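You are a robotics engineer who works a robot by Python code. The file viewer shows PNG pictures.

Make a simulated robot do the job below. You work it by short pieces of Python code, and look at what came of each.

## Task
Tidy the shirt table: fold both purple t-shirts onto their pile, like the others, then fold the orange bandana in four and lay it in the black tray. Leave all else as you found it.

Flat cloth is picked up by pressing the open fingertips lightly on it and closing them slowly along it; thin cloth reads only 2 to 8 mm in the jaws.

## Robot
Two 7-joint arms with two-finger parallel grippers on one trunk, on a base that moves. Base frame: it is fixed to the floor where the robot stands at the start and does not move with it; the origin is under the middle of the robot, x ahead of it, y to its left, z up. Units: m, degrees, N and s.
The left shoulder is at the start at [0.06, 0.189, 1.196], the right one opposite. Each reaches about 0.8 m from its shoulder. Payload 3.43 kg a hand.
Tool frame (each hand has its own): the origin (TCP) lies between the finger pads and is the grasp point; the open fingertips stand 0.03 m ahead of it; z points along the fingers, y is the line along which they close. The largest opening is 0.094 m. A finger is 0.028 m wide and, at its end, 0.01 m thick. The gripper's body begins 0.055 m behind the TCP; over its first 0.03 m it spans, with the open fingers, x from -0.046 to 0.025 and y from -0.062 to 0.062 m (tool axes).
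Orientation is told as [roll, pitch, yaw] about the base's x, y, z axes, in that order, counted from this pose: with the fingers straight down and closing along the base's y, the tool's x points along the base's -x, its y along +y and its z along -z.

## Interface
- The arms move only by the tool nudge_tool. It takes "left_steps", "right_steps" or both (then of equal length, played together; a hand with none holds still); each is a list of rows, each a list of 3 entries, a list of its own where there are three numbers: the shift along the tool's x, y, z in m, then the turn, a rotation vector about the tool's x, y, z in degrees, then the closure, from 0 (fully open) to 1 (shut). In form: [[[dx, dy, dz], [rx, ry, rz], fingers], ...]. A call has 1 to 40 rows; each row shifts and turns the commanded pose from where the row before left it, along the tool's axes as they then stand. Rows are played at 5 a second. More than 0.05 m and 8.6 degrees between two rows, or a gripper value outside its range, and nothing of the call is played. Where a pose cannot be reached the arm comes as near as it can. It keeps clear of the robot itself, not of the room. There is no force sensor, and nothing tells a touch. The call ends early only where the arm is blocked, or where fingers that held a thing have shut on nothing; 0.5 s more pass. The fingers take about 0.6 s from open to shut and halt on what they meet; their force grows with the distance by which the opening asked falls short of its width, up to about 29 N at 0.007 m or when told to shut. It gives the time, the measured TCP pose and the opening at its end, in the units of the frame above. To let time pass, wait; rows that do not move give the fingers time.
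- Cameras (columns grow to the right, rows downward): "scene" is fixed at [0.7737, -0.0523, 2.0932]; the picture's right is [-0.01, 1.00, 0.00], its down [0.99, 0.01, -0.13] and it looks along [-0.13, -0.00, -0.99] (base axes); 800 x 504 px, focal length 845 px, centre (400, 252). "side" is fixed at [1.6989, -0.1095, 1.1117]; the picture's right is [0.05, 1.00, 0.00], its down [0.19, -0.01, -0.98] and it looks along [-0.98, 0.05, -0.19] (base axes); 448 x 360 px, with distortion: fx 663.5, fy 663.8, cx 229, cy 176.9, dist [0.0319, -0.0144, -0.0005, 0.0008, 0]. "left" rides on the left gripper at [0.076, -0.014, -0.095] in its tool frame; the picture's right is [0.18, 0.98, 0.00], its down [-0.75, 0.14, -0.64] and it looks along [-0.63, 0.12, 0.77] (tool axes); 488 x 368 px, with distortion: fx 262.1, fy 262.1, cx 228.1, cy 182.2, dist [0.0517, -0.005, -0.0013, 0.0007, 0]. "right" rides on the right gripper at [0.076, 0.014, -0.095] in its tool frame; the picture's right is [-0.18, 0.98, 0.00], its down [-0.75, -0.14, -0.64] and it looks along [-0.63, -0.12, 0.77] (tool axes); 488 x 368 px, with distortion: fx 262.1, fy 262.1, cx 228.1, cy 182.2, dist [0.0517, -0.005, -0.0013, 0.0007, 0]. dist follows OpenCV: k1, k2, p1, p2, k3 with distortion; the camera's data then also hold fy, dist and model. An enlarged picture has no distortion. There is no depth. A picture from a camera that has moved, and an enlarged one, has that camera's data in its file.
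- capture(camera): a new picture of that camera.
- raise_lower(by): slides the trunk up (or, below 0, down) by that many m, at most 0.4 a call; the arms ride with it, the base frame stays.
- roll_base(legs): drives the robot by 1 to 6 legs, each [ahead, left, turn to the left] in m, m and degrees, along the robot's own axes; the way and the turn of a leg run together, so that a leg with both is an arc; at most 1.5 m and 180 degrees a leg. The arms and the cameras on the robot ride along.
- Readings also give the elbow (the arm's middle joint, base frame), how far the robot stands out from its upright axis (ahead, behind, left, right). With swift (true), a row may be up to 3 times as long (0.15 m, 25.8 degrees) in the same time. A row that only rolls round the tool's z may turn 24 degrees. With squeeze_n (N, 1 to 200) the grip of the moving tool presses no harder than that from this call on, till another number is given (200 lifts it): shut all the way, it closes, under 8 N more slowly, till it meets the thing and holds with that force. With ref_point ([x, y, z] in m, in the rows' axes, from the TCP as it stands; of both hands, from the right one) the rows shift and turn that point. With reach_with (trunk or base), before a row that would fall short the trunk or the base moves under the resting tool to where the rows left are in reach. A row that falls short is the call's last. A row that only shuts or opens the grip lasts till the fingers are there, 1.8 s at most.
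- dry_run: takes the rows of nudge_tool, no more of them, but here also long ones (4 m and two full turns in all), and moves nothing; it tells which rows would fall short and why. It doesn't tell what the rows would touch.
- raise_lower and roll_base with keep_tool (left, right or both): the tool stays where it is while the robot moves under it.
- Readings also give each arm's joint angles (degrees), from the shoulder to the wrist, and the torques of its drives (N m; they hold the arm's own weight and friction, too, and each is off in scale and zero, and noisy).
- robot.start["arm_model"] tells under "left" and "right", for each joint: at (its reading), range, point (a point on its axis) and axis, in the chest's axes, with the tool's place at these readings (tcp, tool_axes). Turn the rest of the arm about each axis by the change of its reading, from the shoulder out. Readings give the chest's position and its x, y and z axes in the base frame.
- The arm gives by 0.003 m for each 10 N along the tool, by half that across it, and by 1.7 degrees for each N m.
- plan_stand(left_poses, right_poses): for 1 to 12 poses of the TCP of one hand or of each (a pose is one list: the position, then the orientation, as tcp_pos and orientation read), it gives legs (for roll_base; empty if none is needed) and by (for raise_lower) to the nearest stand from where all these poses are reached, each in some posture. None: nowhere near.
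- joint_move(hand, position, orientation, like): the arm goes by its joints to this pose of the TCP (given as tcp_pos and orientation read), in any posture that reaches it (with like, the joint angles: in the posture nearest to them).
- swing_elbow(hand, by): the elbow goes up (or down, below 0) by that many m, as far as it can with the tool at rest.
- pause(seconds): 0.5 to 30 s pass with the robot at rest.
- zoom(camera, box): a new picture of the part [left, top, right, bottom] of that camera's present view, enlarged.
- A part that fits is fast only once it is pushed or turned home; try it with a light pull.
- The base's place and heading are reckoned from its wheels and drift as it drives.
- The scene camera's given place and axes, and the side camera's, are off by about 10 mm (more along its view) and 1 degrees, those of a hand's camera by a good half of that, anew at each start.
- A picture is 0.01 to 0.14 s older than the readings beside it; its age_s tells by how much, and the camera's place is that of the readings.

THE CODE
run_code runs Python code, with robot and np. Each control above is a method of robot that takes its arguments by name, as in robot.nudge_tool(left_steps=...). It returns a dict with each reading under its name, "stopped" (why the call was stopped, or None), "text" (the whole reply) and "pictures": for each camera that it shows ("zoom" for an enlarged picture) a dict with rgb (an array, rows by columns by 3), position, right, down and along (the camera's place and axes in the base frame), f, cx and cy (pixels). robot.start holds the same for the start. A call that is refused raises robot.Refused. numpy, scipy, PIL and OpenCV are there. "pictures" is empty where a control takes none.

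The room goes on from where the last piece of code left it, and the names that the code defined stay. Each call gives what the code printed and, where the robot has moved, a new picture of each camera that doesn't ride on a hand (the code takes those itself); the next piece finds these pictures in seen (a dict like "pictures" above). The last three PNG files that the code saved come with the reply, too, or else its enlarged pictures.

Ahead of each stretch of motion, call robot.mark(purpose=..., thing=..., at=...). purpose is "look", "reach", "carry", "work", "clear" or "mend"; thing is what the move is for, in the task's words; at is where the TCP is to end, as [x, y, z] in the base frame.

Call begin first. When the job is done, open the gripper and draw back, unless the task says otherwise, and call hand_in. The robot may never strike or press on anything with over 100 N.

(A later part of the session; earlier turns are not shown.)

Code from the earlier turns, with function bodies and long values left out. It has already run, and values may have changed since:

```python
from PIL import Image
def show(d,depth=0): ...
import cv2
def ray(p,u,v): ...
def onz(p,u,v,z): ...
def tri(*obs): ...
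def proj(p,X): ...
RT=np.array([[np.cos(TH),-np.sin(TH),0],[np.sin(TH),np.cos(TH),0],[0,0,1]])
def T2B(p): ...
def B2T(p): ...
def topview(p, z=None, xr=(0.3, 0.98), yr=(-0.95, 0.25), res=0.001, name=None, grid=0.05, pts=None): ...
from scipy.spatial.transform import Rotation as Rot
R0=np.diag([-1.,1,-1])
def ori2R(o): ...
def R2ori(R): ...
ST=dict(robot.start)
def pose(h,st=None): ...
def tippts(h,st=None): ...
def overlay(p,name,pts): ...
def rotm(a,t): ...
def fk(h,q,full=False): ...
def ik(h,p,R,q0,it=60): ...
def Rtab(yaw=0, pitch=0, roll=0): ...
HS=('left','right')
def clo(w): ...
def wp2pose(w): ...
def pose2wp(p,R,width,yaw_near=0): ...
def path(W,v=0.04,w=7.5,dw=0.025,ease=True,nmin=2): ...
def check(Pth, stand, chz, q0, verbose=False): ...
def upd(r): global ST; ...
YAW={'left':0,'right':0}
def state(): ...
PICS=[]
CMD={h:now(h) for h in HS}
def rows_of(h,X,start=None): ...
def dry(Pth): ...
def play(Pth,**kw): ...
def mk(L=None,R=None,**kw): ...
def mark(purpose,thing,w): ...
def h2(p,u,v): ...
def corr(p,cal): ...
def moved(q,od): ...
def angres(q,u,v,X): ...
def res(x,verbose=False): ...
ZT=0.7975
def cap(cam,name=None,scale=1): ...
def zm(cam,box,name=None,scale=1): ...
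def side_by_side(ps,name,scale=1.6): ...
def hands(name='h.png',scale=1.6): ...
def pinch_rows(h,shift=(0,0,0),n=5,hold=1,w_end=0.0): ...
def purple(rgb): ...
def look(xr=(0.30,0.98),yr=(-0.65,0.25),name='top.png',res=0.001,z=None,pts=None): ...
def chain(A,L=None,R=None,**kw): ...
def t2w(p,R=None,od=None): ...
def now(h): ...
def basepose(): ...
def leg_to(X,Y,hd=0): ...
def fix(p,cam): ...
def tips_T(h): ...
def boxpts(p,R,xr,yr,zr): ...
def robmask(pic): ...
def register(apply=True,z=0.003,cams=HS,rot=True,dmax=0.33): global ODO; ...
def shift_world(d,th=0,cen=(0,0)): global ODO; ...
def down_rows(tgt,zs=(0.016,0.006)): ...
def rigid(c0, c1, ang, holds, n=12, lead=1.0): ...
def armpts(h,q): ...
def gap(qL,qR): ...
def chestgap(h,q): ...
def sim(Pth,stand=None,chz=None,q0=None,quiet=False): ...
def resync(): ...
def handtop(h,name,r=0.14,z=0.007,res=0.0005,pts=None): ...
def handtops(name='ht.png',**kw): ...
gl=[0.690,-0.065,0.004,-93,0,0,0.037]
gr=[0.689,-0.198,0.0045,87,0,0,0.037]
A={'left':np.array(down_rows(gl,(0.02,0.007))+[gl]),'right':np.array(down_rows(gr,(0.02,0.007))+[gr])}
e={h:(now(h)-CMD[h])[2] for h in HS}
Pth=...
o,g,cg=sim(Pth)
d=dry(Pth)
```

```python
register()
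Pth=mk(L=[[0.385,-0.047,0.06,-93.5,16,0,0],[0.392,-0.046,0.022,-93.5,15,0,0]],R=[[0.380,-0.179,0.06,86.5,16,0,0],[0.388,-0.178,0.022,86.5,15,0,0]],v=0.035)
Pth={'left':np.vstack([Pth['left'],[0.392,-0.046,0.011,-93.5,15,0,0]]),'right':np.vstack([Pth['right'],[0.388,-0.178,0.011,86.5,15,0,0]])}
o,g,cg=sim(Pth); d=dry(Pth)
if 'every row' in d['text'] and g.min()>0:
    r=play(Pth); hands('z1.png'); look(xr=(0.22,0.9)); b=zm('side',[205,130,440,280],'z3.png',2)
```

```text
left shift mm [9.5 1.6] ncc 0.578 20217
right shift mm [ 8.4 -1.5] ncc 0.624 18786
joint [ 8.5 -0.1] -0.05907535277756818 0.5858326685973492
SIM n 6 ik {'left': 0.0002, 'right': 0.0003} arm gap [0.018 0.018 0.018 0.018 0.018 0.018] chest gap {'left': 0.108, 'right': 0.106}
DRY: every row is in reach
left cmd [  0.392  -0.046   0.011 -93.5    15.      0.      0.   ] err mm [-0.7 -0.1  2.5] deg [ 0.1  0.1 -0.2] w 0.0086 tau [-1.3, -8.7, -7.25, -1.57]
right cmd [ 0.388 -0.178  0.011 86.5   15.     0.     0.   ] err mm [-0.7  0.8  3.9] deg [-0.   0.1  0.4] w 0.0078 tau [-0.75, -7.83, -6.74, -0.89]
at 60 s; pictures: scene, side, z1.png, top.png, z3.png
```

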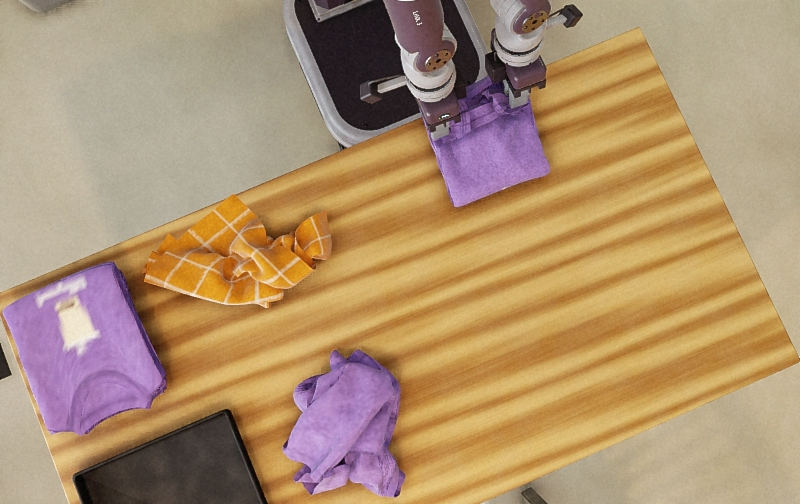

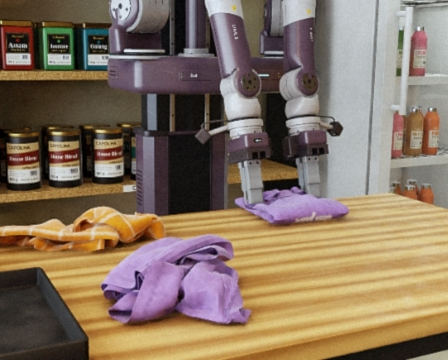

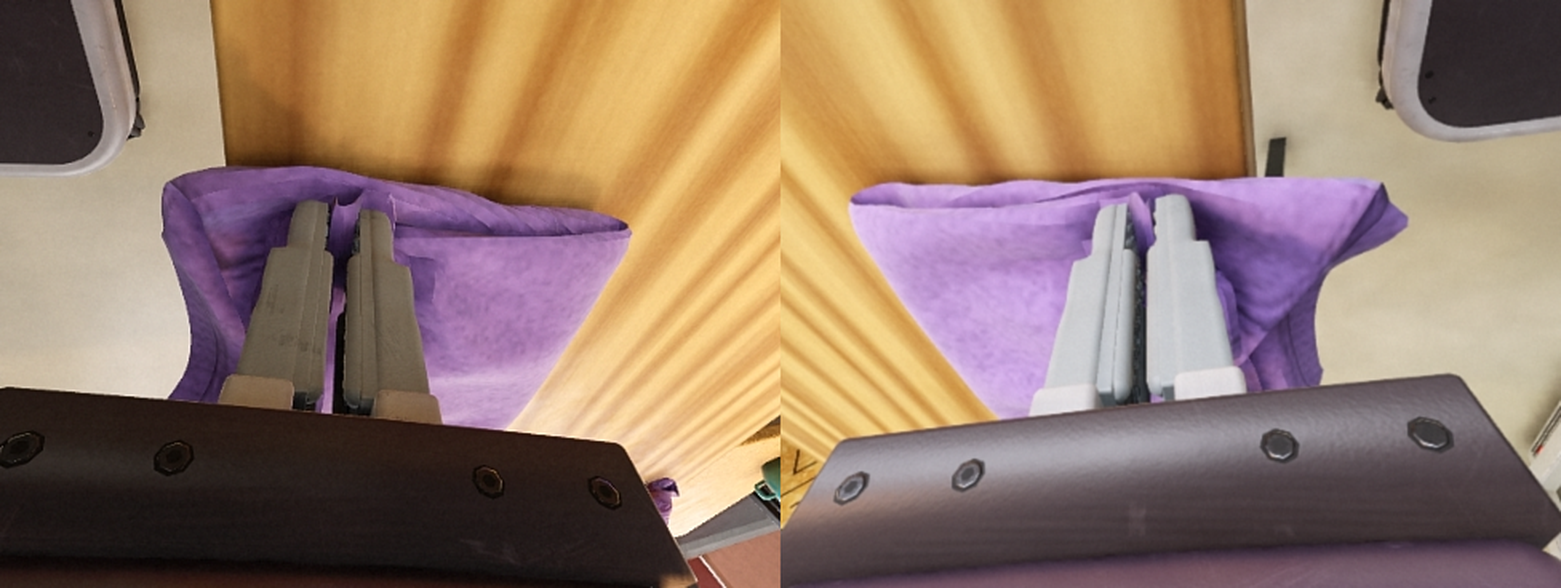

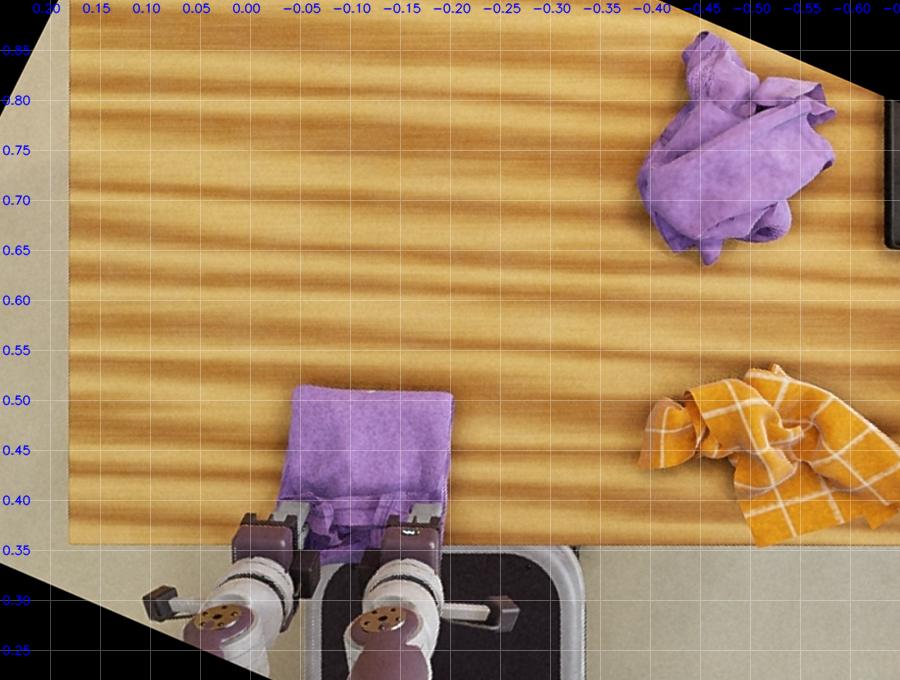

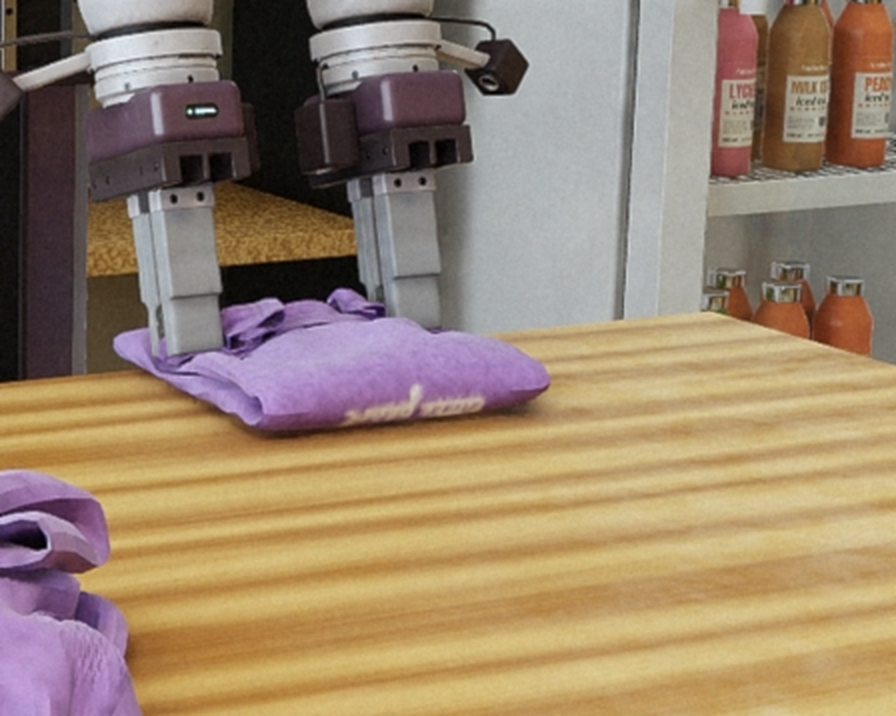

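```python
def both(rowsL,dR=None,yawR=None):
    XL=np.array(rowsL,float); XR=XL.copy(); XR[:,:3]+=dR; XR[:,3]+=180; return {'left':XL,'right':XR}
Pth=both([[0.385,-0.0457,0.011,-93.5,15,0,0],[0.375,-0.045,0.011,-93.5,15,0,0],[0.366,-0.0445,0.011,-93.5,15,0,0],[0.364,-0.0445,0.016,-93.5,18,0,0],
 [0.355,-0.044,0.024,-93.5,25,0,0],[0.343,-0.043,0.027,-93.5,32,0,0],[0.335,-0.043,0.027,-93.5,39,0,0]],np.array([-0.003,-0.132,0.0008]))
o,g,cg=sim(Pth); d=dry(Pth)
if 'every row' in d['text'] and g.min()>0:
    mark('work','flat purple t-shirt',Pth['left'][-1])
    r=play(Pth); hands('z1.png'); look(xr=(0.22,0.9)); b=zm('side',[205,130,440,280],'z3.png',2)
```

```text
SIM n 7 ik {'left': 0.0003, 'right': 0.0003} arm gap [0.018 0.018 0.018 0.018 0.018 0.019 0.004] chest gap {'left': 0.006, 'right': 0.005}
DRY: left hand would fall short: row 7 (row 7: the arm would meet the other arm; short by 0.007 m and 4.0 degrees; the last pose is in reach with the trunk moved by 0.1 m; with reach_with the robot looks for a place from which the rows are in reach)
right hand would fall short: row 7 (row 7: the arm would meet the robot's body; short by 0.007 m and 4.0 degrees; the last pose is in reach with the trunk moved by 0.1 m; with reach_with the robot looks for a place from which the rows are in reach)
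at 60 s; pictures: scene, side
```

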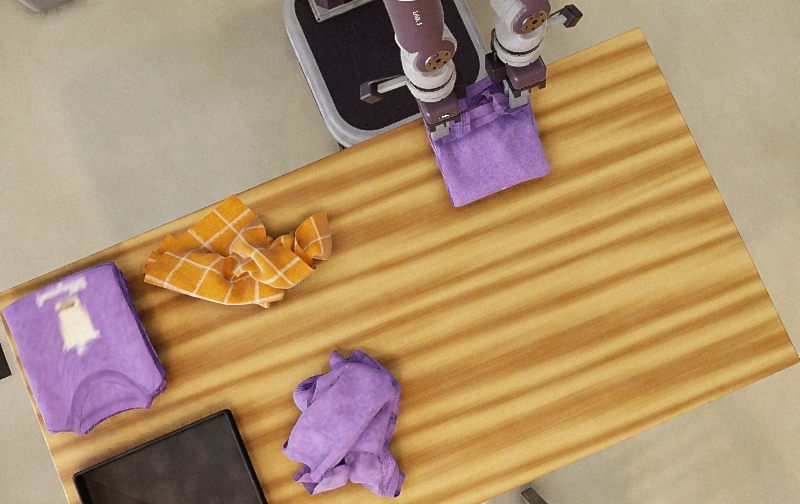

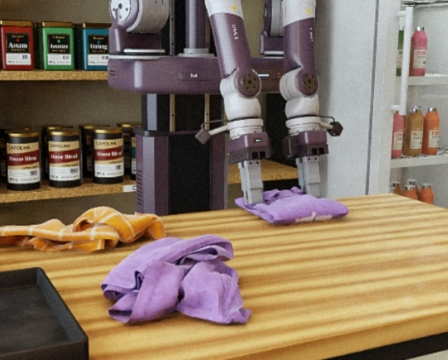

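```python
def wpR(pos,R,width,yaw_near):
    a,b,c=Rot.from_matrix(R@R0.T).as_euler('XYZ',degrees=True); c+=360*round((yaw_near-c)/360); return np.array([*pos,c,-b,a,width])
def toe(h,pos,pitch,az,width):
    y=-90 if h=='left' else 90
    return wpR(pos,rotm([0,0,1],np.radians(az))@Rtab(y,pitch),width,y)
for xb in (0.0,-0.05,-0.10,-0.15):
  for chz in (1.196,1.28,1.36):
    W={'left':[[0.34,-0.043,0.03,-93.5,20,0,0],toe('left',[0.28,-0.043,0.02],50,-8,0.09),toe('left',[0.28,-0.043,0.015],75,-10,0.09),toe('left',[0.345,-0.048,0.01],75,-10,0)],
       'right':[[0.34,-0.175,0.03,86.5,20,0,0],toe('right',[0.28,-0.175,0.02],50,2,0.09),toe('right',[0.28,-0.175,0.015],75,4,0.09),toe('right',[0.345,-0.17,0.01],75,4,0)]}
    o,g,cg=sim(path(W),stand=(xb,-0.107,0),chz=chz,quiet=True); print(xb,chz,[round(o[h][0].max(),4) for h in HS],round(g.min(),3),[round(cg[h],3) for h in HS],np.round(o['left'][1][-1]))
acc=None
for p in PICS:
    if p['cam'] in HS and 'st' in p:
        c=B2T(p['position']); m=np.ones(p['rgb'].shape[:2],np.uint8)*255
        m[robmask(p)>0]=0
        kw=dict(z=0.0,xr=(-1.2,0.36),yr=(-1.6,1.2),res=0.003,grid=0)
        im=topview(p,**kw); mm=topview({**p,'rgb':m},**kw)>250
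        if acc is None: acc=np.zeros_like(im)
        acc[mm]=im[mm]
for gx in np.arange(-1.2,0.36,0.2): cv2.putText(acc,'%.1f'%gx,(2,int((0.36-gx)/0.003)),0,0.45,(255,0,0),1)
for gy in np.arange(-1.6,1.2,0.2): cv2.putText(acc,'%.1f'%gy,(int((1.2-gy)/0.003),12),0,0.45,(255,0,0),1)
Image.fromarray(acc).save('z1.png')
```

```text
0.0 1.196 [np.float64(0.1205), np.float64(0.1173)] -0.118 [np.float64(-0.06), np.float64(-0.06)] [-127.  120.  -10.  129.  -83.   53.  148.]
0.0 1.28 [np.float64(0.1204), np.float64(0.118)] -0.119 [np.float64(-0.06), np.float64(-0.06)] [-127.  130.  -11.  111.  -81.   53.  140.]
0.0 1.36 [np.float64(0.0871), np.float64(0.0829)] -0.054 [np.float64(-0.06), np.float64(-0.06)] [ -49.   86.   90.    4. -136.   53.   88.]
-0.05 1.196 [np.float64(0.1043), np.float64(0.0989)] -0.067 [np.float64(-0.015), np.float64(-0.023)] [ -38.   31.   93.   58. -146.   53.   88.]
-0.05 1.28 [np.float64(0.1017), np.float64(0.0963)] -0.06 [np.float64(-0.025), np.float64(-0.032)] [ -38.   76.   93.    4. -145.   53.   84.]
-0.05 1.36 [np.float64(0.0841), np.float64(0.0808)] -0.004 [np.float64(-0.048), np.float64(-0.054)] [ -36.   90.   82.    4. -151.   53.   87.]
-0.1 1.196 [np.float64(0.094), np.float64(0.0898)] -0.023 [np.float64(0.037), np.float64(0.027)] [ -29.   37.   93.   46. -157.   53.   87.]
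-0.1 1.28 [np.float64(0.087), np.float64(0.0834)] -0.024 [np.float64(-0.012), np.float64(-0.017)] [ -28.   74.   93.    4. -159.   53.   86.]
-0.1 1.36 [np.float64(0.0736), np.float64(0.0717)] 0.004 [np.float64(-0.017), np.float64(-0.023)] [ -27.   97.   71.    4. -160.   53.   87.]
-0.15 1.196 [np.float64(0.0775), np.float64(0.0747)] 0.008 [np.float64(0.063), np.float64(0.056)] [ -24.   46.   93.   30. -162.   53.   86.]
-0.15 1.28 [np.float64(0.0623), np.float64(0.0605)] 0.01 [np.float64(0.008), np.float64(0.002)] [ -24.   74.   89.    4. -162.   53.   85.]
-0.15 1.36 [np.float64(0.0591), np.float64(0.0583)] 0.019 [np.float64(0.004), np.float64(-0.0)] [ -24.  108.   55.    4. -162.   53.   85.]
code6:19: RuntimeWarning: overflow encountered in cast
  im=cv2.remap(p['rgb'],u.reshape(X.shape).astype(np.float32),v.reshape(X.shape).astype(np.float32),cv2.INTER_CUBIC)
at 60 s; pictures: z1.png
```

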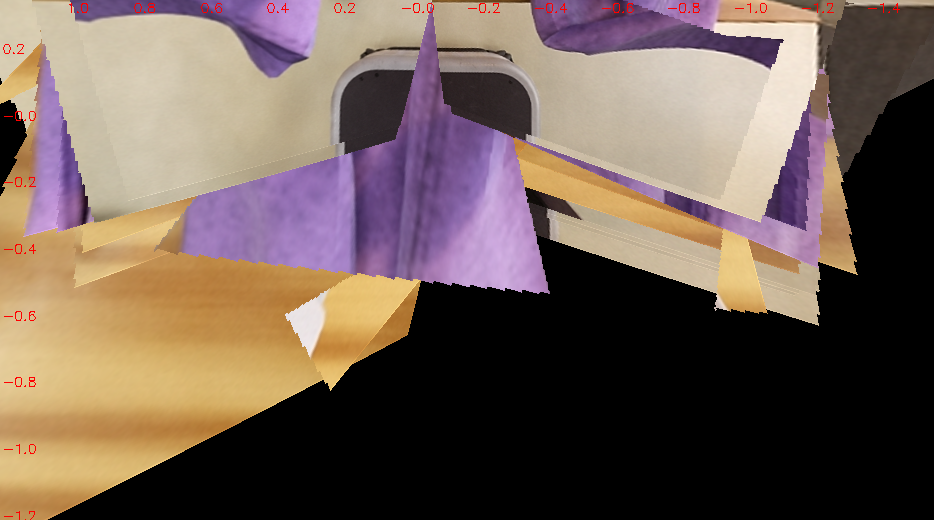

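```python
print(ST['left_joint angles'],ST['right_joint angles'])
for xb in (0.008,-0.04,-0.08,-0.12):
  for chz in (1.196,1.28):
    yb=-0.107; az=np.degrees(np.arctan2(0.125,0.34-xb-0.06)); az2=np.degrees(np.arctan2(0.105,0.29-xb-0.06))
    W={'left':[[0.366,-0.044,0.012,-93.5,15,0,0],toe('left',[0.335,-0.043,0.027],22,-az,0.0),toe('left',[0.29,-0.025,0.025],45,-az2,0.09),toe('left',[0.29,-0.025,0.015],72,-az2,0.09),toe('left',[0.34,-0.048,0.01],72,-az,0)],
       'right':[[0.363,-0.176,0.012,86.5,15,0,0],toe('right',[0.332,-0.175,0.027],22,az,0.0),toe('right',[0.29,-0.19,0.025],45,az2,0.09),toe('right',[0.29,-0.19,0.015],72,az2,0.09),toe('right',[0.34,-0.17,0.01],72,az,0)]}
    o,g,cg=sim(path(W),stand=(xb,yb,0),chz=chz,quiet=True); print(xb,chz,[round(float(o[h][0].max()),4) for h in HS],round(g.min(),3),[round(float(cg[h]),3) for h in HS],np.round(o['left'][1][-1]))
    q,e=ik('left',*[(lambda p,R:(RT.T@(p-T2B([xb,yb,chz])),RT.T@R))(*wp2pose(W['left'][-1]))][0],[-20,60,30,110,0,-90,-90]); print('    direct',round(e,4),np.round(q),round(chestgap('left',q),3))
```

```text
[-25.3, 9.5, 92.8, 60.4, -60.9, 7.3, -7.6] [-25.3, 9.9, 91.0, 63.0, -70.3, 6.3, 7.8]
0.008 1.196 [0.1278, 0.1284] 0.01 [-0.016, -0.016] [ -37.   21.   93.   75. -162.   53.   90.]
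    direct 0.0002 [ -27.   71.   67.   83.    3. -113.  -88.] 0.018
0.008 1.28 [0.1306, 0.1311] 0.004 [0.0, 0.0] [ -37.   56.   93.   39. -162.   53.   89.]
    direct 0.0001 [ -28.  100.   40.   80.    3. -113.  -88.] 0.055
-0.04 1.196 [0.1123, 0.1128] 0.01 [0.014, 0.014] [ -32.   26.   93.   65. -162.   53.   88.]
    direct 0.0002 [ -23.   81.   41.   99.    2. -113.  -89.] 0.057
-0.04 1.28 [0.1128, 0.1133] 0.008 [0.016, 0.017] [ -32.   67.   93.   20. -162.   53.   87.]
    direct 0.0002 [ -23.   98.   35.   81.    2. -106.  -89.] 0.078
-0.08 1.196 [0.0003, 0.0003] 0.021 [0.019, 0.019] [-21.  53.  87.  56.   2. -88. -90.]
    direct 0.0 [ -21.   79.   37.   98.    2. -106.  -89.] 0.081
-0.08 1.28 [0.0003, 0.0963] 0.022 [0.017, 0.003] [-21.  78.  82.  30.   2. -82. -90.]
    direct 0.0001 [ -21.   97.   32.   79.    2. -100.  -89.] 0.097
-0.12 1.196 [0.0003, 0.0003] 0.021 [0.043, 0.043] [-19.  52.  86.  50.   1. -80. -90.]
    direct 0.0 [-19.  79.  33.  95.   1. -99. -89.] 0.108
-0.12 1.28 [0.0003, 0.0003] 0.021 [0.032, 0.032] [-19.  78.  80.  25.   1. -76. -90.]
    direct 0.0001 [-19.  96.  29.  77.   1. -94. -89.] 0.115
at 60 s; pictures: none, as the robot has not moved
```

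```python
Pth=both([[0.385,-0.0457,0.011,-93.5,15,0,0],[0.375,-0.045,0.011,-93.5,15,0,0],[0.366,-0.0445,0.011,-93.5,15,0,0],[0.364,-0.0445,0.016,-93.5,17,0,0],
 [0.355,-0.044,0.023,-93.5,20,0,0],[0.344,-0.043,0.025,-93.5,23,0,0],[0.336,-0.043,0.025,-93.5,25,0,0]],np.array([-0.003,-0.132,0.0008]))
o,g,cg=sim(Pth); d=dry(Pth)
if 'every row' in d['text'] and g.min()>0:
    mark('work','flat purple t-shirt',Pth['left'][-1])
    r=play(Pth); hands('z1.png'); look(xr=(0.22,0.9)); b=zm('side',[205,130,440,280],'z3.png',2); state()
```

```text
SIM n 7 ik {'left': 0.0003, 'right': 0.0002} arm gap [0.018 0.018 0.018 0.018 0.018 0.018 0.018] chest gap {'left': 0.045, 'right': 0.044}
DRY: every row is in reach
left cmd [  0.336  -0.043   0.025 -93.5    25.      0.      0.   ] err mm [ 1.4 -0.1 -1. ] deg [ 0.2 -0.2  0. ] w 0.0086 tau [-1.33, -10.35, -10.07, -2.1]
right cmd [ 0.333  -0.175   0.0258 86.5    25.      0.      0.    ] err mm [ 1.9 -0.3 -0.4] deg [-0.1 -0.   0.2] w 0.0075 tau [-0.72, -10.42, -9.91, -1.37]
t 62.1 base [ 0.009 -0.107 -0.592] chest z 1.2021
left [  0.3374  -0.0431   0.024  -93.2965  24.837    0.016    0.0086] q [-36.0, 2.1, 96.4, 78.5, -139.0, 22.6, 81.9] tau [-1.33, -10.35, -10.07, -2.1, 0.34, 0.51, -0.31]
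right [ 0.3349 -0.1753  0.0254 86.37   24.9537  0.1697  0.0075] q [-36.7, 1.7, 96.3, 78.8, -139.7, 22.4, 89.1] tau [-0.72, -10.42, -9.91, -1.37, -0.1, 0.46, -0.09]
at 62 s; pictures: scene, side, z1.png, top.png, z3.png
```

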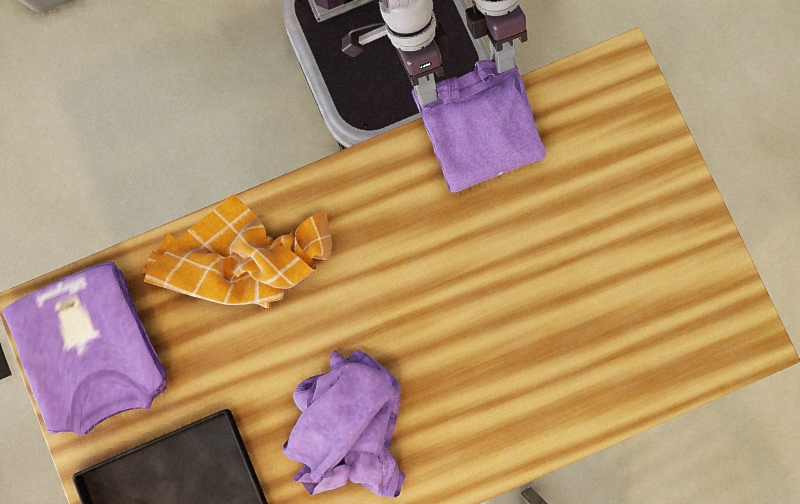

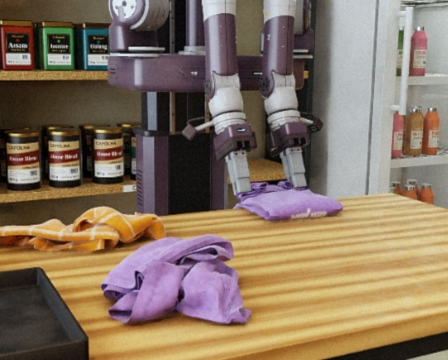

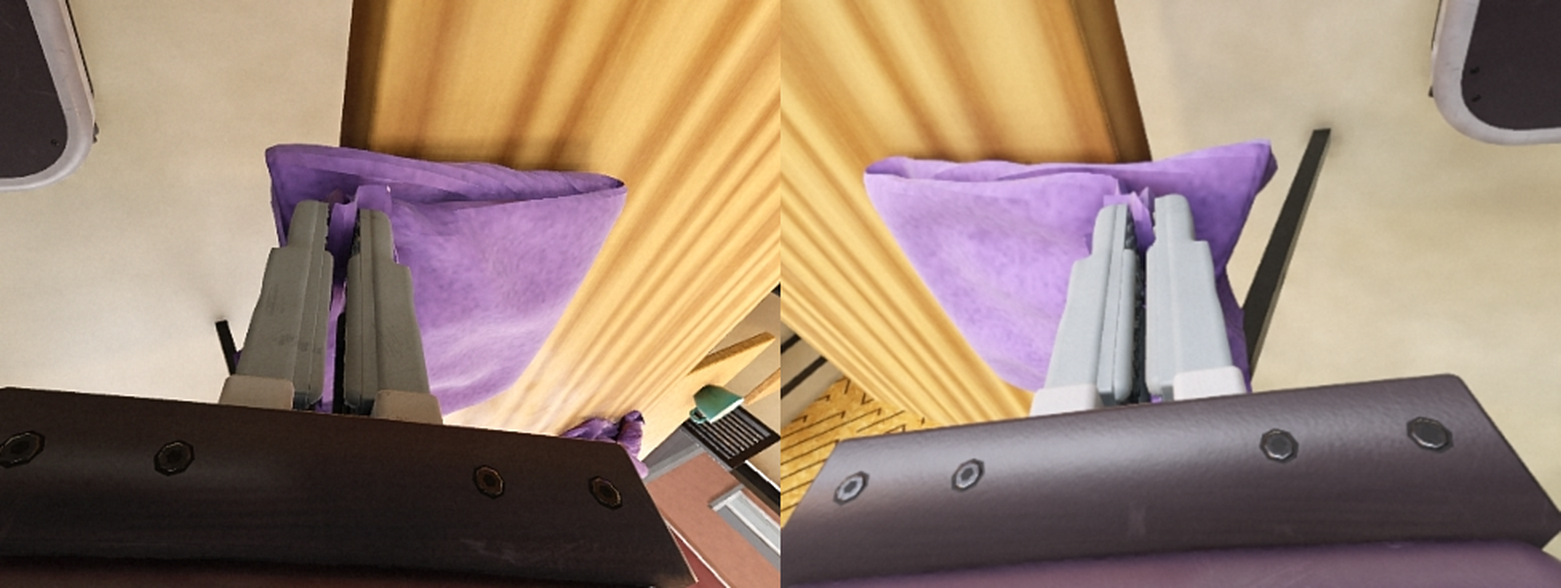

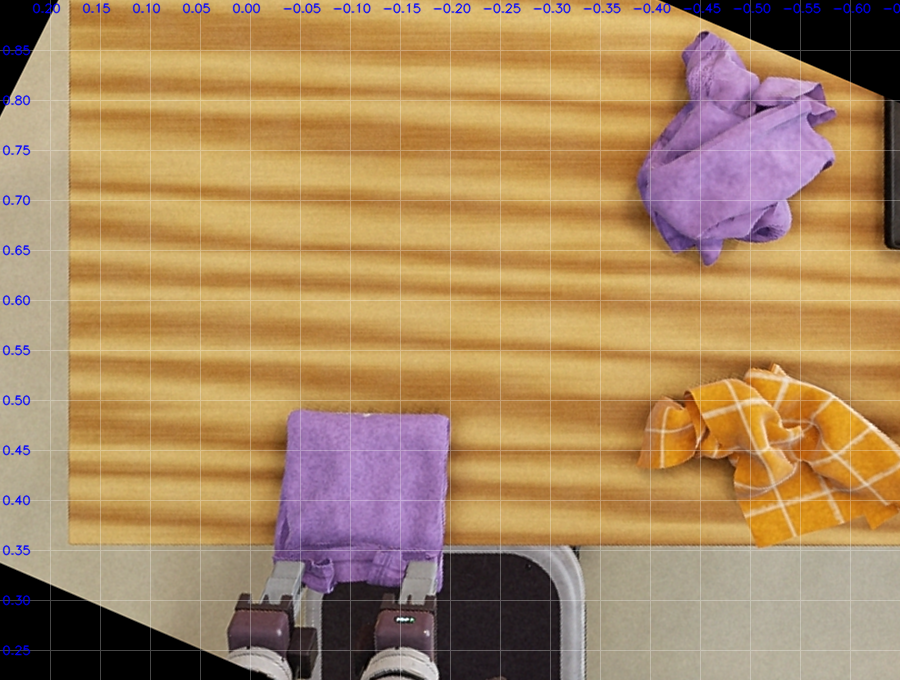

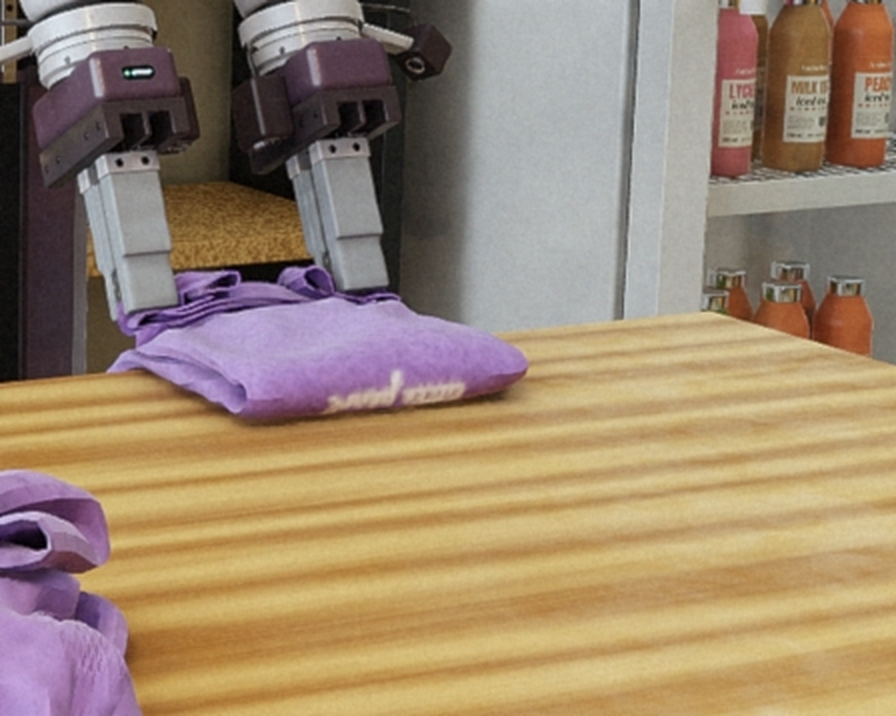

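```python
mark('reach','folded purple t-shirt',[0.345,-0.045,0.01,-90,70,0,0])
r=upd(robot.roll_base(legs=[[-0.09,-0.002,0.0]],keep_tool='both')); resync(); register(rot=False); state()
a=zm('left',[100,40,420,280],'z1.png',2); b=zm('right',[20,40,340,280],'z2.png',2)
```

```text
left shift mm [6.7 1.5] ncc 0.452 16689
right shift mm [ 6.6 -3. ] ncc 0.438 12938
joint [ 6.6 -0.8] -0.0 0.42248397683673206
t 64.6 base [-0.077 -0.112 -0.692] chest z 1.2022
left [  0.3444  -0.0436   0.0236 -93.4067  24.8316  -0.1301   0.0086] q [-24.8, 16.4, 83.5, 68.7, -137.3, 15.4, 68.3] tau [-1.67, -14.98, -11.46, -3.11, 0.02, 0.87, -0.08]
right [ 0.3415 -0.1763  0.0242 86.367  25.0478  0.0628  0.0075] q [-26.2, 16.5, 83.2, 68.7, -137.0, 15.5, 75.1] tau [-1.09, -13.62, -11.03, -2.07, -0.05, 0.43, -0.1]
at 65 s; pictures: scene, side, z1.png, z2.png
```

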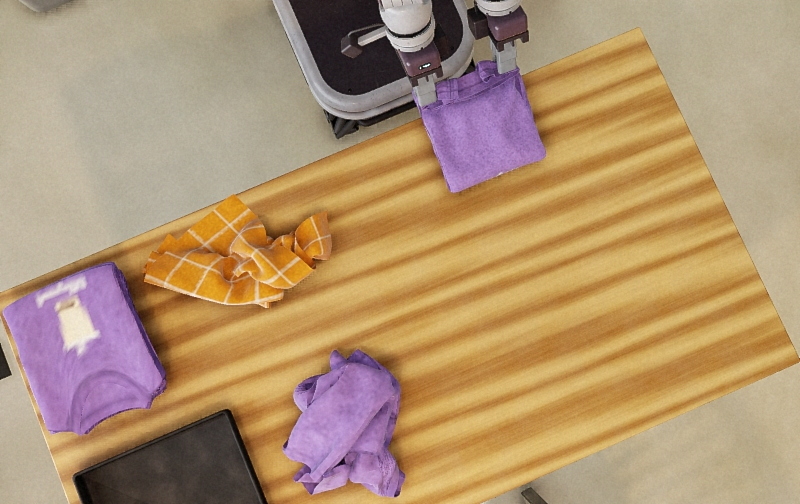

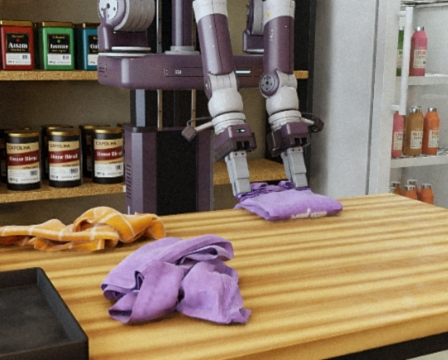

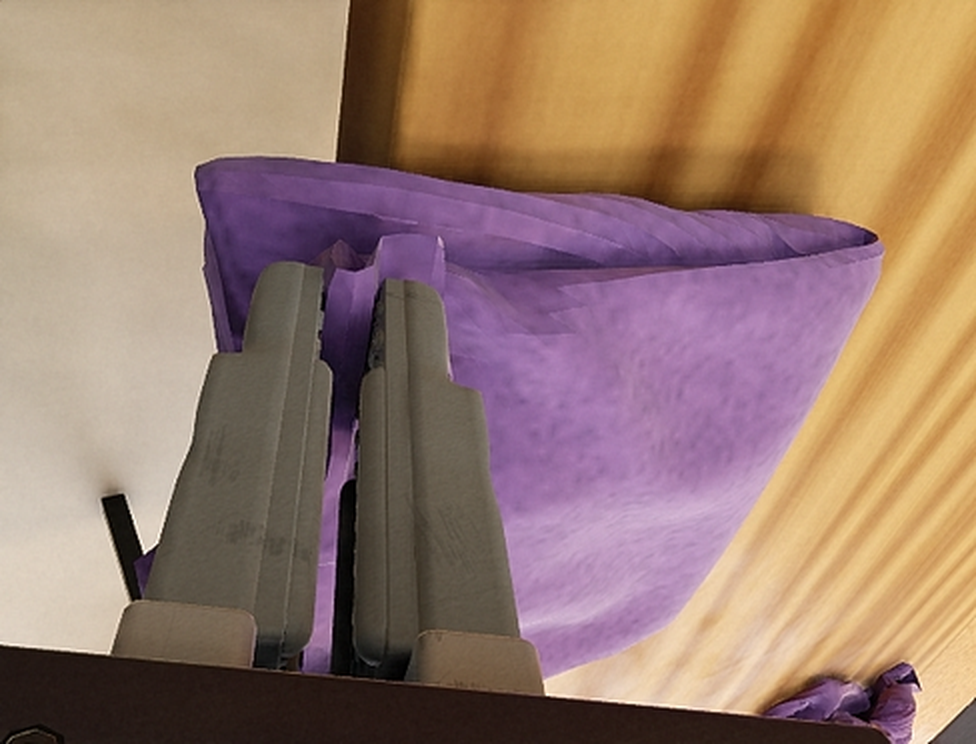

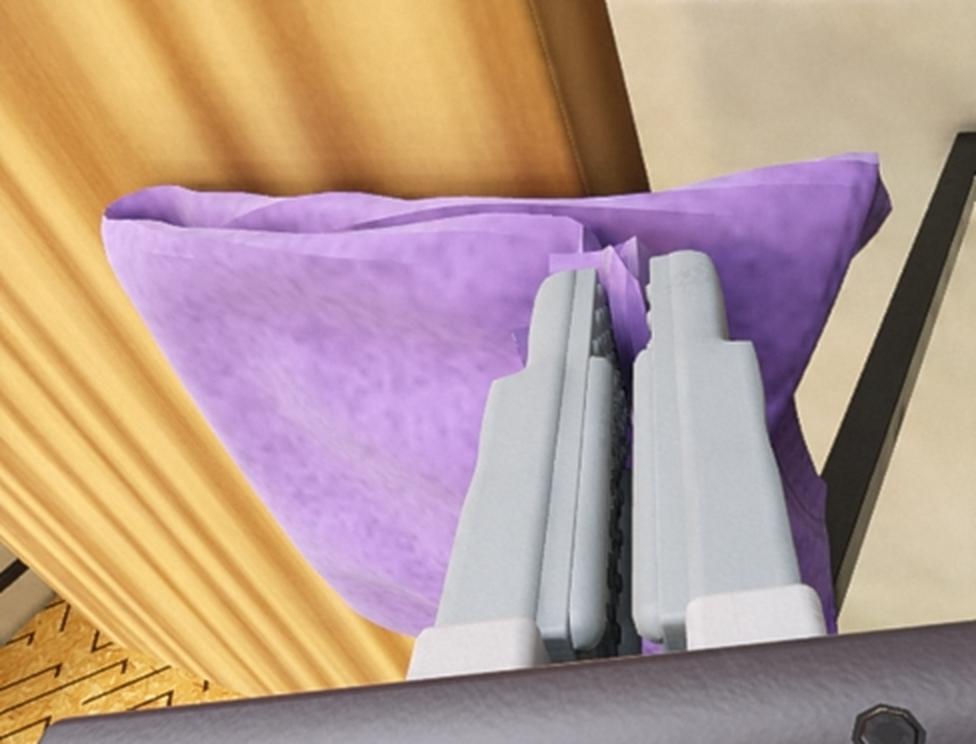

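```python
print([B2T(onz(a,u/2,v/2,ZT))[0] for u,v in((410,2),(395,160))],[B2T(onz(b,u/2,v/2,ZT))[0] for u,v in((532,2),(585,190))])
print('table lower edge',[B2T(onz(a,u/2,v/2,ZT-0.03))[0] for u,v in((349,2),(337,158))])
def jaw(h,U,y,pitch,az,w):
    # pose from the upper (far) fingertip U=(X',height)
    s=-1 if h=='left' else 1; A_=np.radians(s*az-3.5); p=np.radians(pitch)
    n=np.array([np.cos(p)*np.cos(A_),np.cos(p)*np.sin(A_),np.sin(p)])
    return toe(h,np.array([U[0],y,U[1]])-n*w/2,pitch,s*az-3.5,w)
def jaws(U,dy,pitch,az,w,yl=-0.044,yr=-0.176): return jaw('left',U,yl+dy,pitch,az,w),jaw('right',(U[0]-0.003,U[1]),yr-dy,pitch,az+5,w)
K=[jaws((0.345,0.032),0,20,2,0.035),jaws((0.345,0.05),0,6,10,0.06),jaws((0.335,0.052),0.003,6,17,0.085),jaws((0.32,0.047),0.008,25,17,0.094),jaws((0.31,0.04),0.01,52,16,0.094),jaws((0.32,0.042),0.005,76,16,0.094)]
Pth=mk(L=[k[0] for k in K],R=[k[1] for k in K],v=0.04,w=8)
o,g,cg=sim(Pth); print(np.round(o['left'][1])); d=dry(Pth)
```

```text
[np.float64(0.3616515095483827), np.float64(0.3627008485435448)] [np.float64(0.3601964883844981), np.float64(0.3611072158796821)]
table lower edge [np.float64(0.3641342985000422), np.float64(0.36436058111139874)]
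SIM n 15 ik {'left': 0.1084, 'right': 0.1054} arm gap [0.022 0.028 0.031 0.036 0.058 0.081 0.08  0.075 0.073 0.066 0.063 0.056
 0.044 0.032 0.026] chest gap {'left': 0.033, 'right': 0.032}
[[ -23.   16.   84.   68. -139.   13.   68.]
 [ -22.   16.   81.   71. -139.    9.   66.]
 [ -20.   26.   60.   85. -134.    4.   56.]
 [ -19.   41.   29.  104. -133.    1.   50.]
 [ -18.   33.   42.   99. -137.    0.   47.]
 [ -17.    7.   84.   77. -139.   -1.   46.]
 [ -20.    2.   93.   75. -162.    9.   72.]
 [ -23.    5.   93.   79. -162.   23.   77.]
 [ -27.   12.   93.   80. -162.   39.   82.]
 [ -30.   21.   93.   78. -162.   53.   87.]
 [ -30.   23.   93.   75. -162.   53.   88.]
 [ -30.   26.   93.   71. -162.   53.   88.]
 [ -30.   29.   93.   66. -162.   53.   88.]
 [ -29.   33.   93.   60. -162.   53.   88.]
 [ -29.   35.   93.   57. -162.   53.   87.]]
DRY: every row is in reach
at 65 s; pictures: scene, side
```

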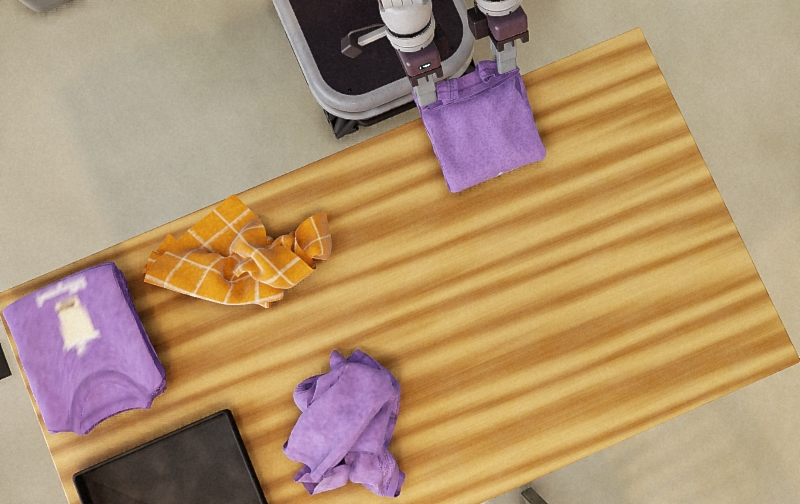

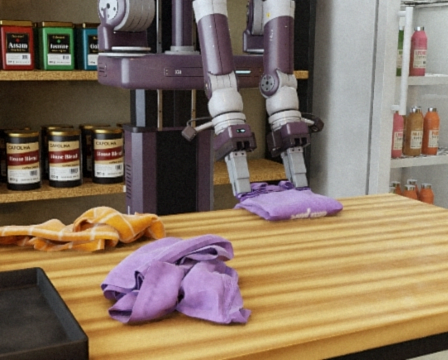

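```python
shift_world([-0.005,0])
K=[jaws((0.343,0.030),0,21,2,0.035),jaws((0.343,0.05),0,7,10,0.06),jaws((0.335,0.053),0.003,7,17,0.085),jaws((0.32,0.049),0.008,25,17,0.094),jaws((0.305,0.042),0.01,52,16,0.094),jaws((0.312,0.042),0.007,76,16,0.094)]
Pth=mk(L=[k[0] for k in K],R=[k[1] for k in K],v=0.04,w=8); d=dry(Pth)
if 'every row' in d['text']:
    mark('reach','folded purple t-shirt',Pth['left'][-1])
    r=play(Pth); state(); print(gap(ST['left_joint angles'],ST['right_joint angles'])); hands('z1.png'); look(xr=(0.1,0.7)); b=zm('side',[160,110,400,260],'z3.png',2)
```

```text
DRY: every row is in reach
STOPPED: stopped in row 11 (right hand): the arm was blocked (arm near the robot's body); the commanded pose is now the measured one
time: 70.5
left_tcp_pos: [0.2453, 0.0866, 0.8411]
left_orientation: [34.2, -0.1, -86.2]
left_width: 0.094
left_joint angles: [-16.9, 7.4, 87.5, 91.9, -2.6, -41.0, -90.3]
left_joint torques: [-1.66, -11.24, -10.01, -1.45, 0.0, -0.78, -0.01]
left_elbow: [0.1279, 0.0789, 1.2839]
right_tcp_pos: [0.3162, -0.0807, 0.8426]
right_orientation: [-34.3, 3.7, 129.8]
right_width: 0.0937
right_joint angles: [-27.0, -0.6, 96.4, 85.2, -164.2, 35.4, 83.8]
right_joint torques: [-0.76, -9.42, -10.47, -1.22, -0.09, 0.49, -0.1]
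right_elbow: [0.2009, -0.1689, 1.2832]
left joints allow a turn about the tool's z of: 
t 70.5 base [-0.082 -0.112 -0.692] chest z 1.1742
left [   0.277    -0.022     0.0188 -114.1927   31.7595  -13.4111    0.094 ] q [-16.9, 7.4, 87.5, 91.9, -2.6, -41.0, -90.3] tau [-1.66, -11.24, -10.01, -1.45, 0.0, -0.78, -0.01]
right [  0.274   -0.1948   0.0204 108.863   33.8548   6.9351   0.0937] q [-27.0, -0.6, 96.4, 85.2, -164.2, 35.4, 83.8] tau [-0.76, -9.42, -10.47, -1.22, -0.09, 0.49, -0.1]
(np.float64(0.09841884147270569), (np.int64(33), np.int64(33)))
at 70 s; pictures: scene, side, z1.png, top.png, z3.png
```

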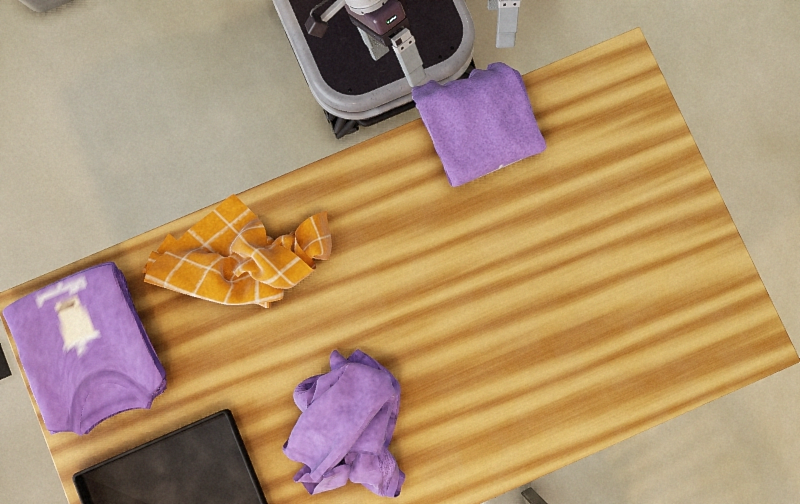

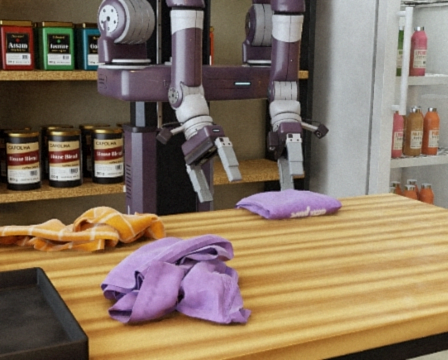

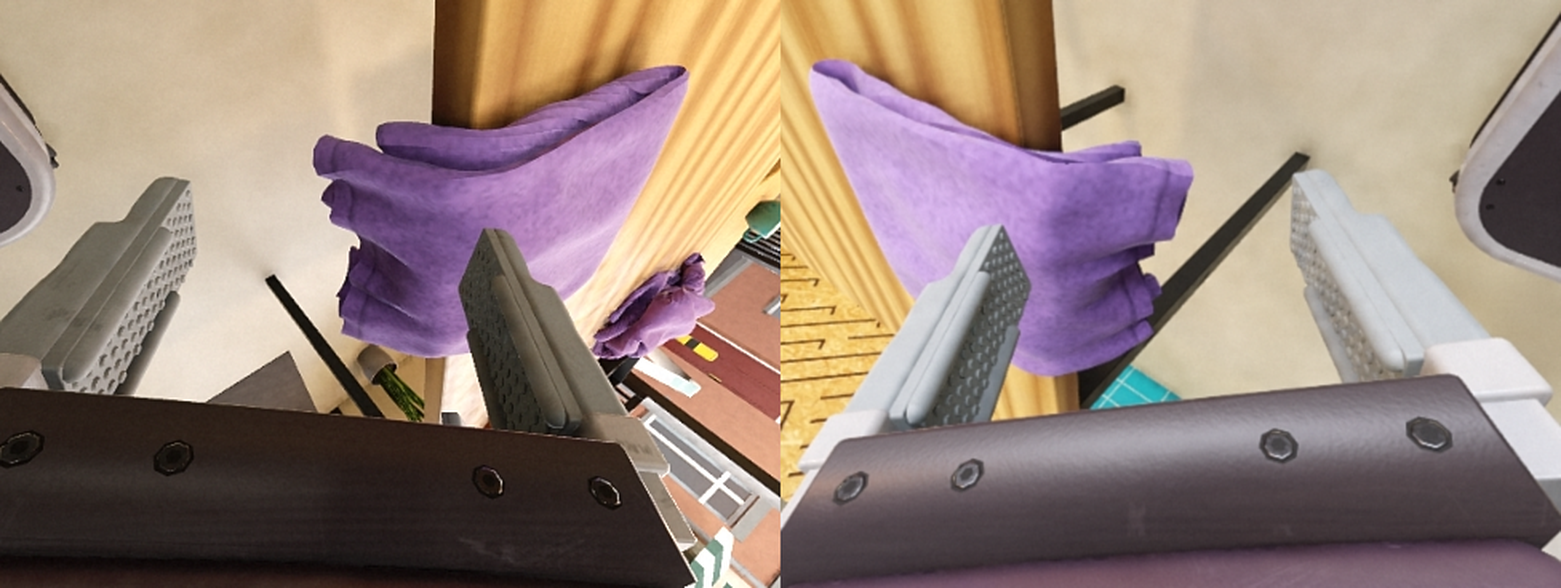

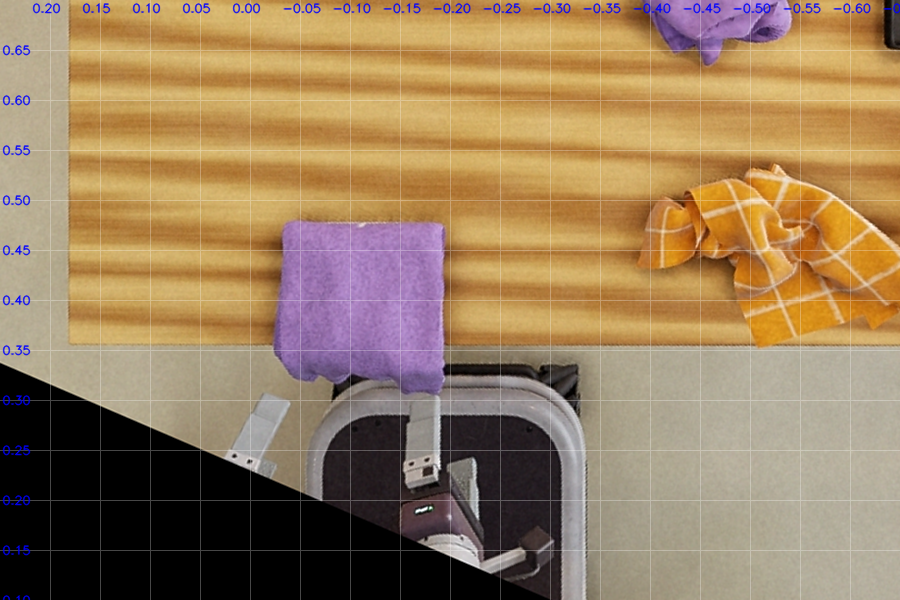

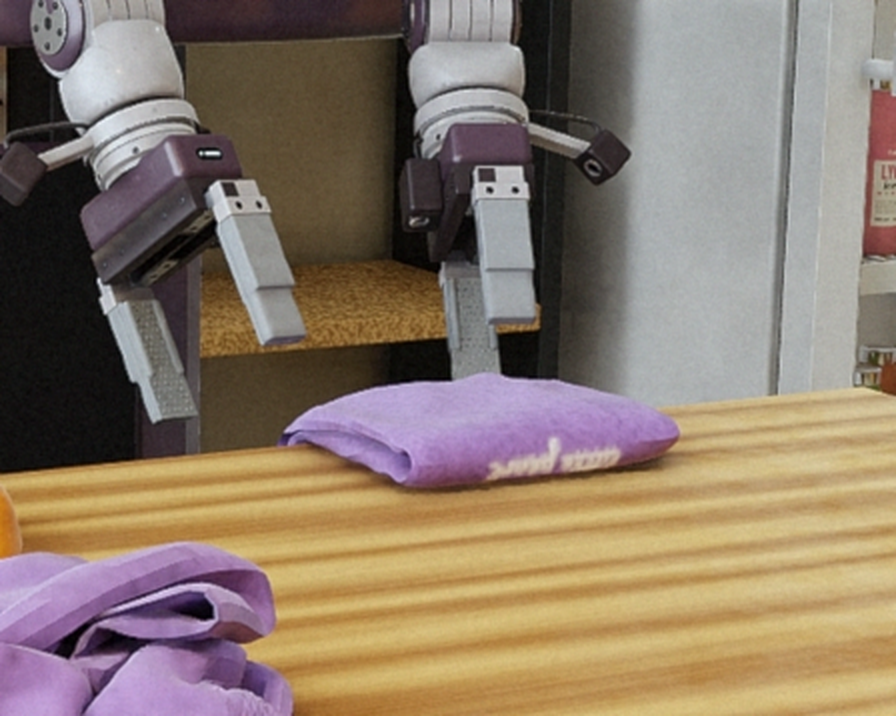

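```python
YAW['left']=-110; YAW['right']=105
resync()
for h in HS: CMD[h][6]=0.094
pl,pr=cap('left'),cap('right')
for n,(l,r_) in dict(hemL=((199,86),(231,203)),hemR=((213,208),(257,102))).items():
    X,e=tri((pl,*l),(pr,*r_)); print(n,B2T(X)-[0,0,ZT],e)
def ony(p,u,v,y):
    o,d=ray(p,u,v); o,d=B2T(o),B2T(d); return o+d*(y-o[1])/d[1]-[0,0,ZT]
print('shL',ony(pl,236,81,-0.028),'shR',ony(pr,224,89,-0.19),'hemL',ony(pl,199,86,-0.034),'hemR',ony(pr,257,102,-0.19))
kL,kR=jaws((0.285,0.02),0.012,76,16,0.094)
def to_chest(w):
    p,R=wp2pose(w); bx,by,bh=basepose(); Rb=RT@rotm([0,0,1],np.radians(bh)); return Rb.T@(p-T2B([bx,by,ST['chest position'][2]])),Rb.T@R
def from_chest(t,R,width=0.094,yaw=0):
    bx,by,bh=basepose(); Rb=RT@rotm([0,0,1],np.radians(bh)); return pose2wp(Rb@t+T2B([bx,by,ST['chest position'][2]]),Rb@R,width,yaw)
qR,e=ik('right',*to_chest(kR),[-20,60,55,90,0,-100,-90]); print(np.round(qR),e,chestgap('right',qR))
qa=np.array(ST['right_joint angles'])
for s in np.linspace(0,1,9):
    q=qa+(qR-qa)*s; t,R=fk('right',q); print(np.round(from_chest(t,R,yaw=90),3),round(chestgap('right',q),3),round(gap(ST['left_joint angles'],q)[0],3))
a=zm('left',[130,10,450,250],'z1.png',2); b=zm('right',[10,10,330,250],'z2.png',2)
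```

```text
hemL [ 0.3153 -0.0366 -0.0641] [0.0012942583382373062, 0.0012942583382372567]
hemR [ 0.2955 -0.1839 -0.0516] [0.0025094456464464067, 0.0025094456464463126]
shL [ 0.3323 -0.028  -0.0371] shR [ 0.3219 -0.19   -0.0402] hemL [ 0.3124 -0.034  -0.0608] hemR [ 0.2929 -0.19   -0.0404]
[ -28.   77.   64.   76.   10. -113.  -84.] 0.0002786523903990109 0.03145057791059168
[  0.269  -0.196   0.021 108.901  33.931   6.848   0.094] 0.042 0.098
[  0.185  -0.243  -0.033 105.851  11.638  -5.775   0.094] 0.045 0.128
[  0.092  -0.236  -0.055 105.369 -10.419  -3.678   0.094] 0.048 0.121
[  0.033  -0.182  -0.057  99.387 -24.278  11.079   0.094] 0.046 0.115
[  0.031  -0.112  -0.055  90.481 -22.662  31.962   0.094] 0.043 0.111
[ 0.083 -0.064 -0.058 89.891 -6.592 46.132  0.094] 0.04 0.104
[ 0.163 -0.064 -0.062 99.534 16.8   51.177  0.094] 0.037 0.095
[  0.235  -0.115  -0.055 116.606  42.489  50.698   0.094] 0.033 0.101
[  0.271  -0.191  -0.026 142.431  67.661  50.295   0.094] 0.031 0.116
at 70 s; pictures: z1.png, z2.png
```

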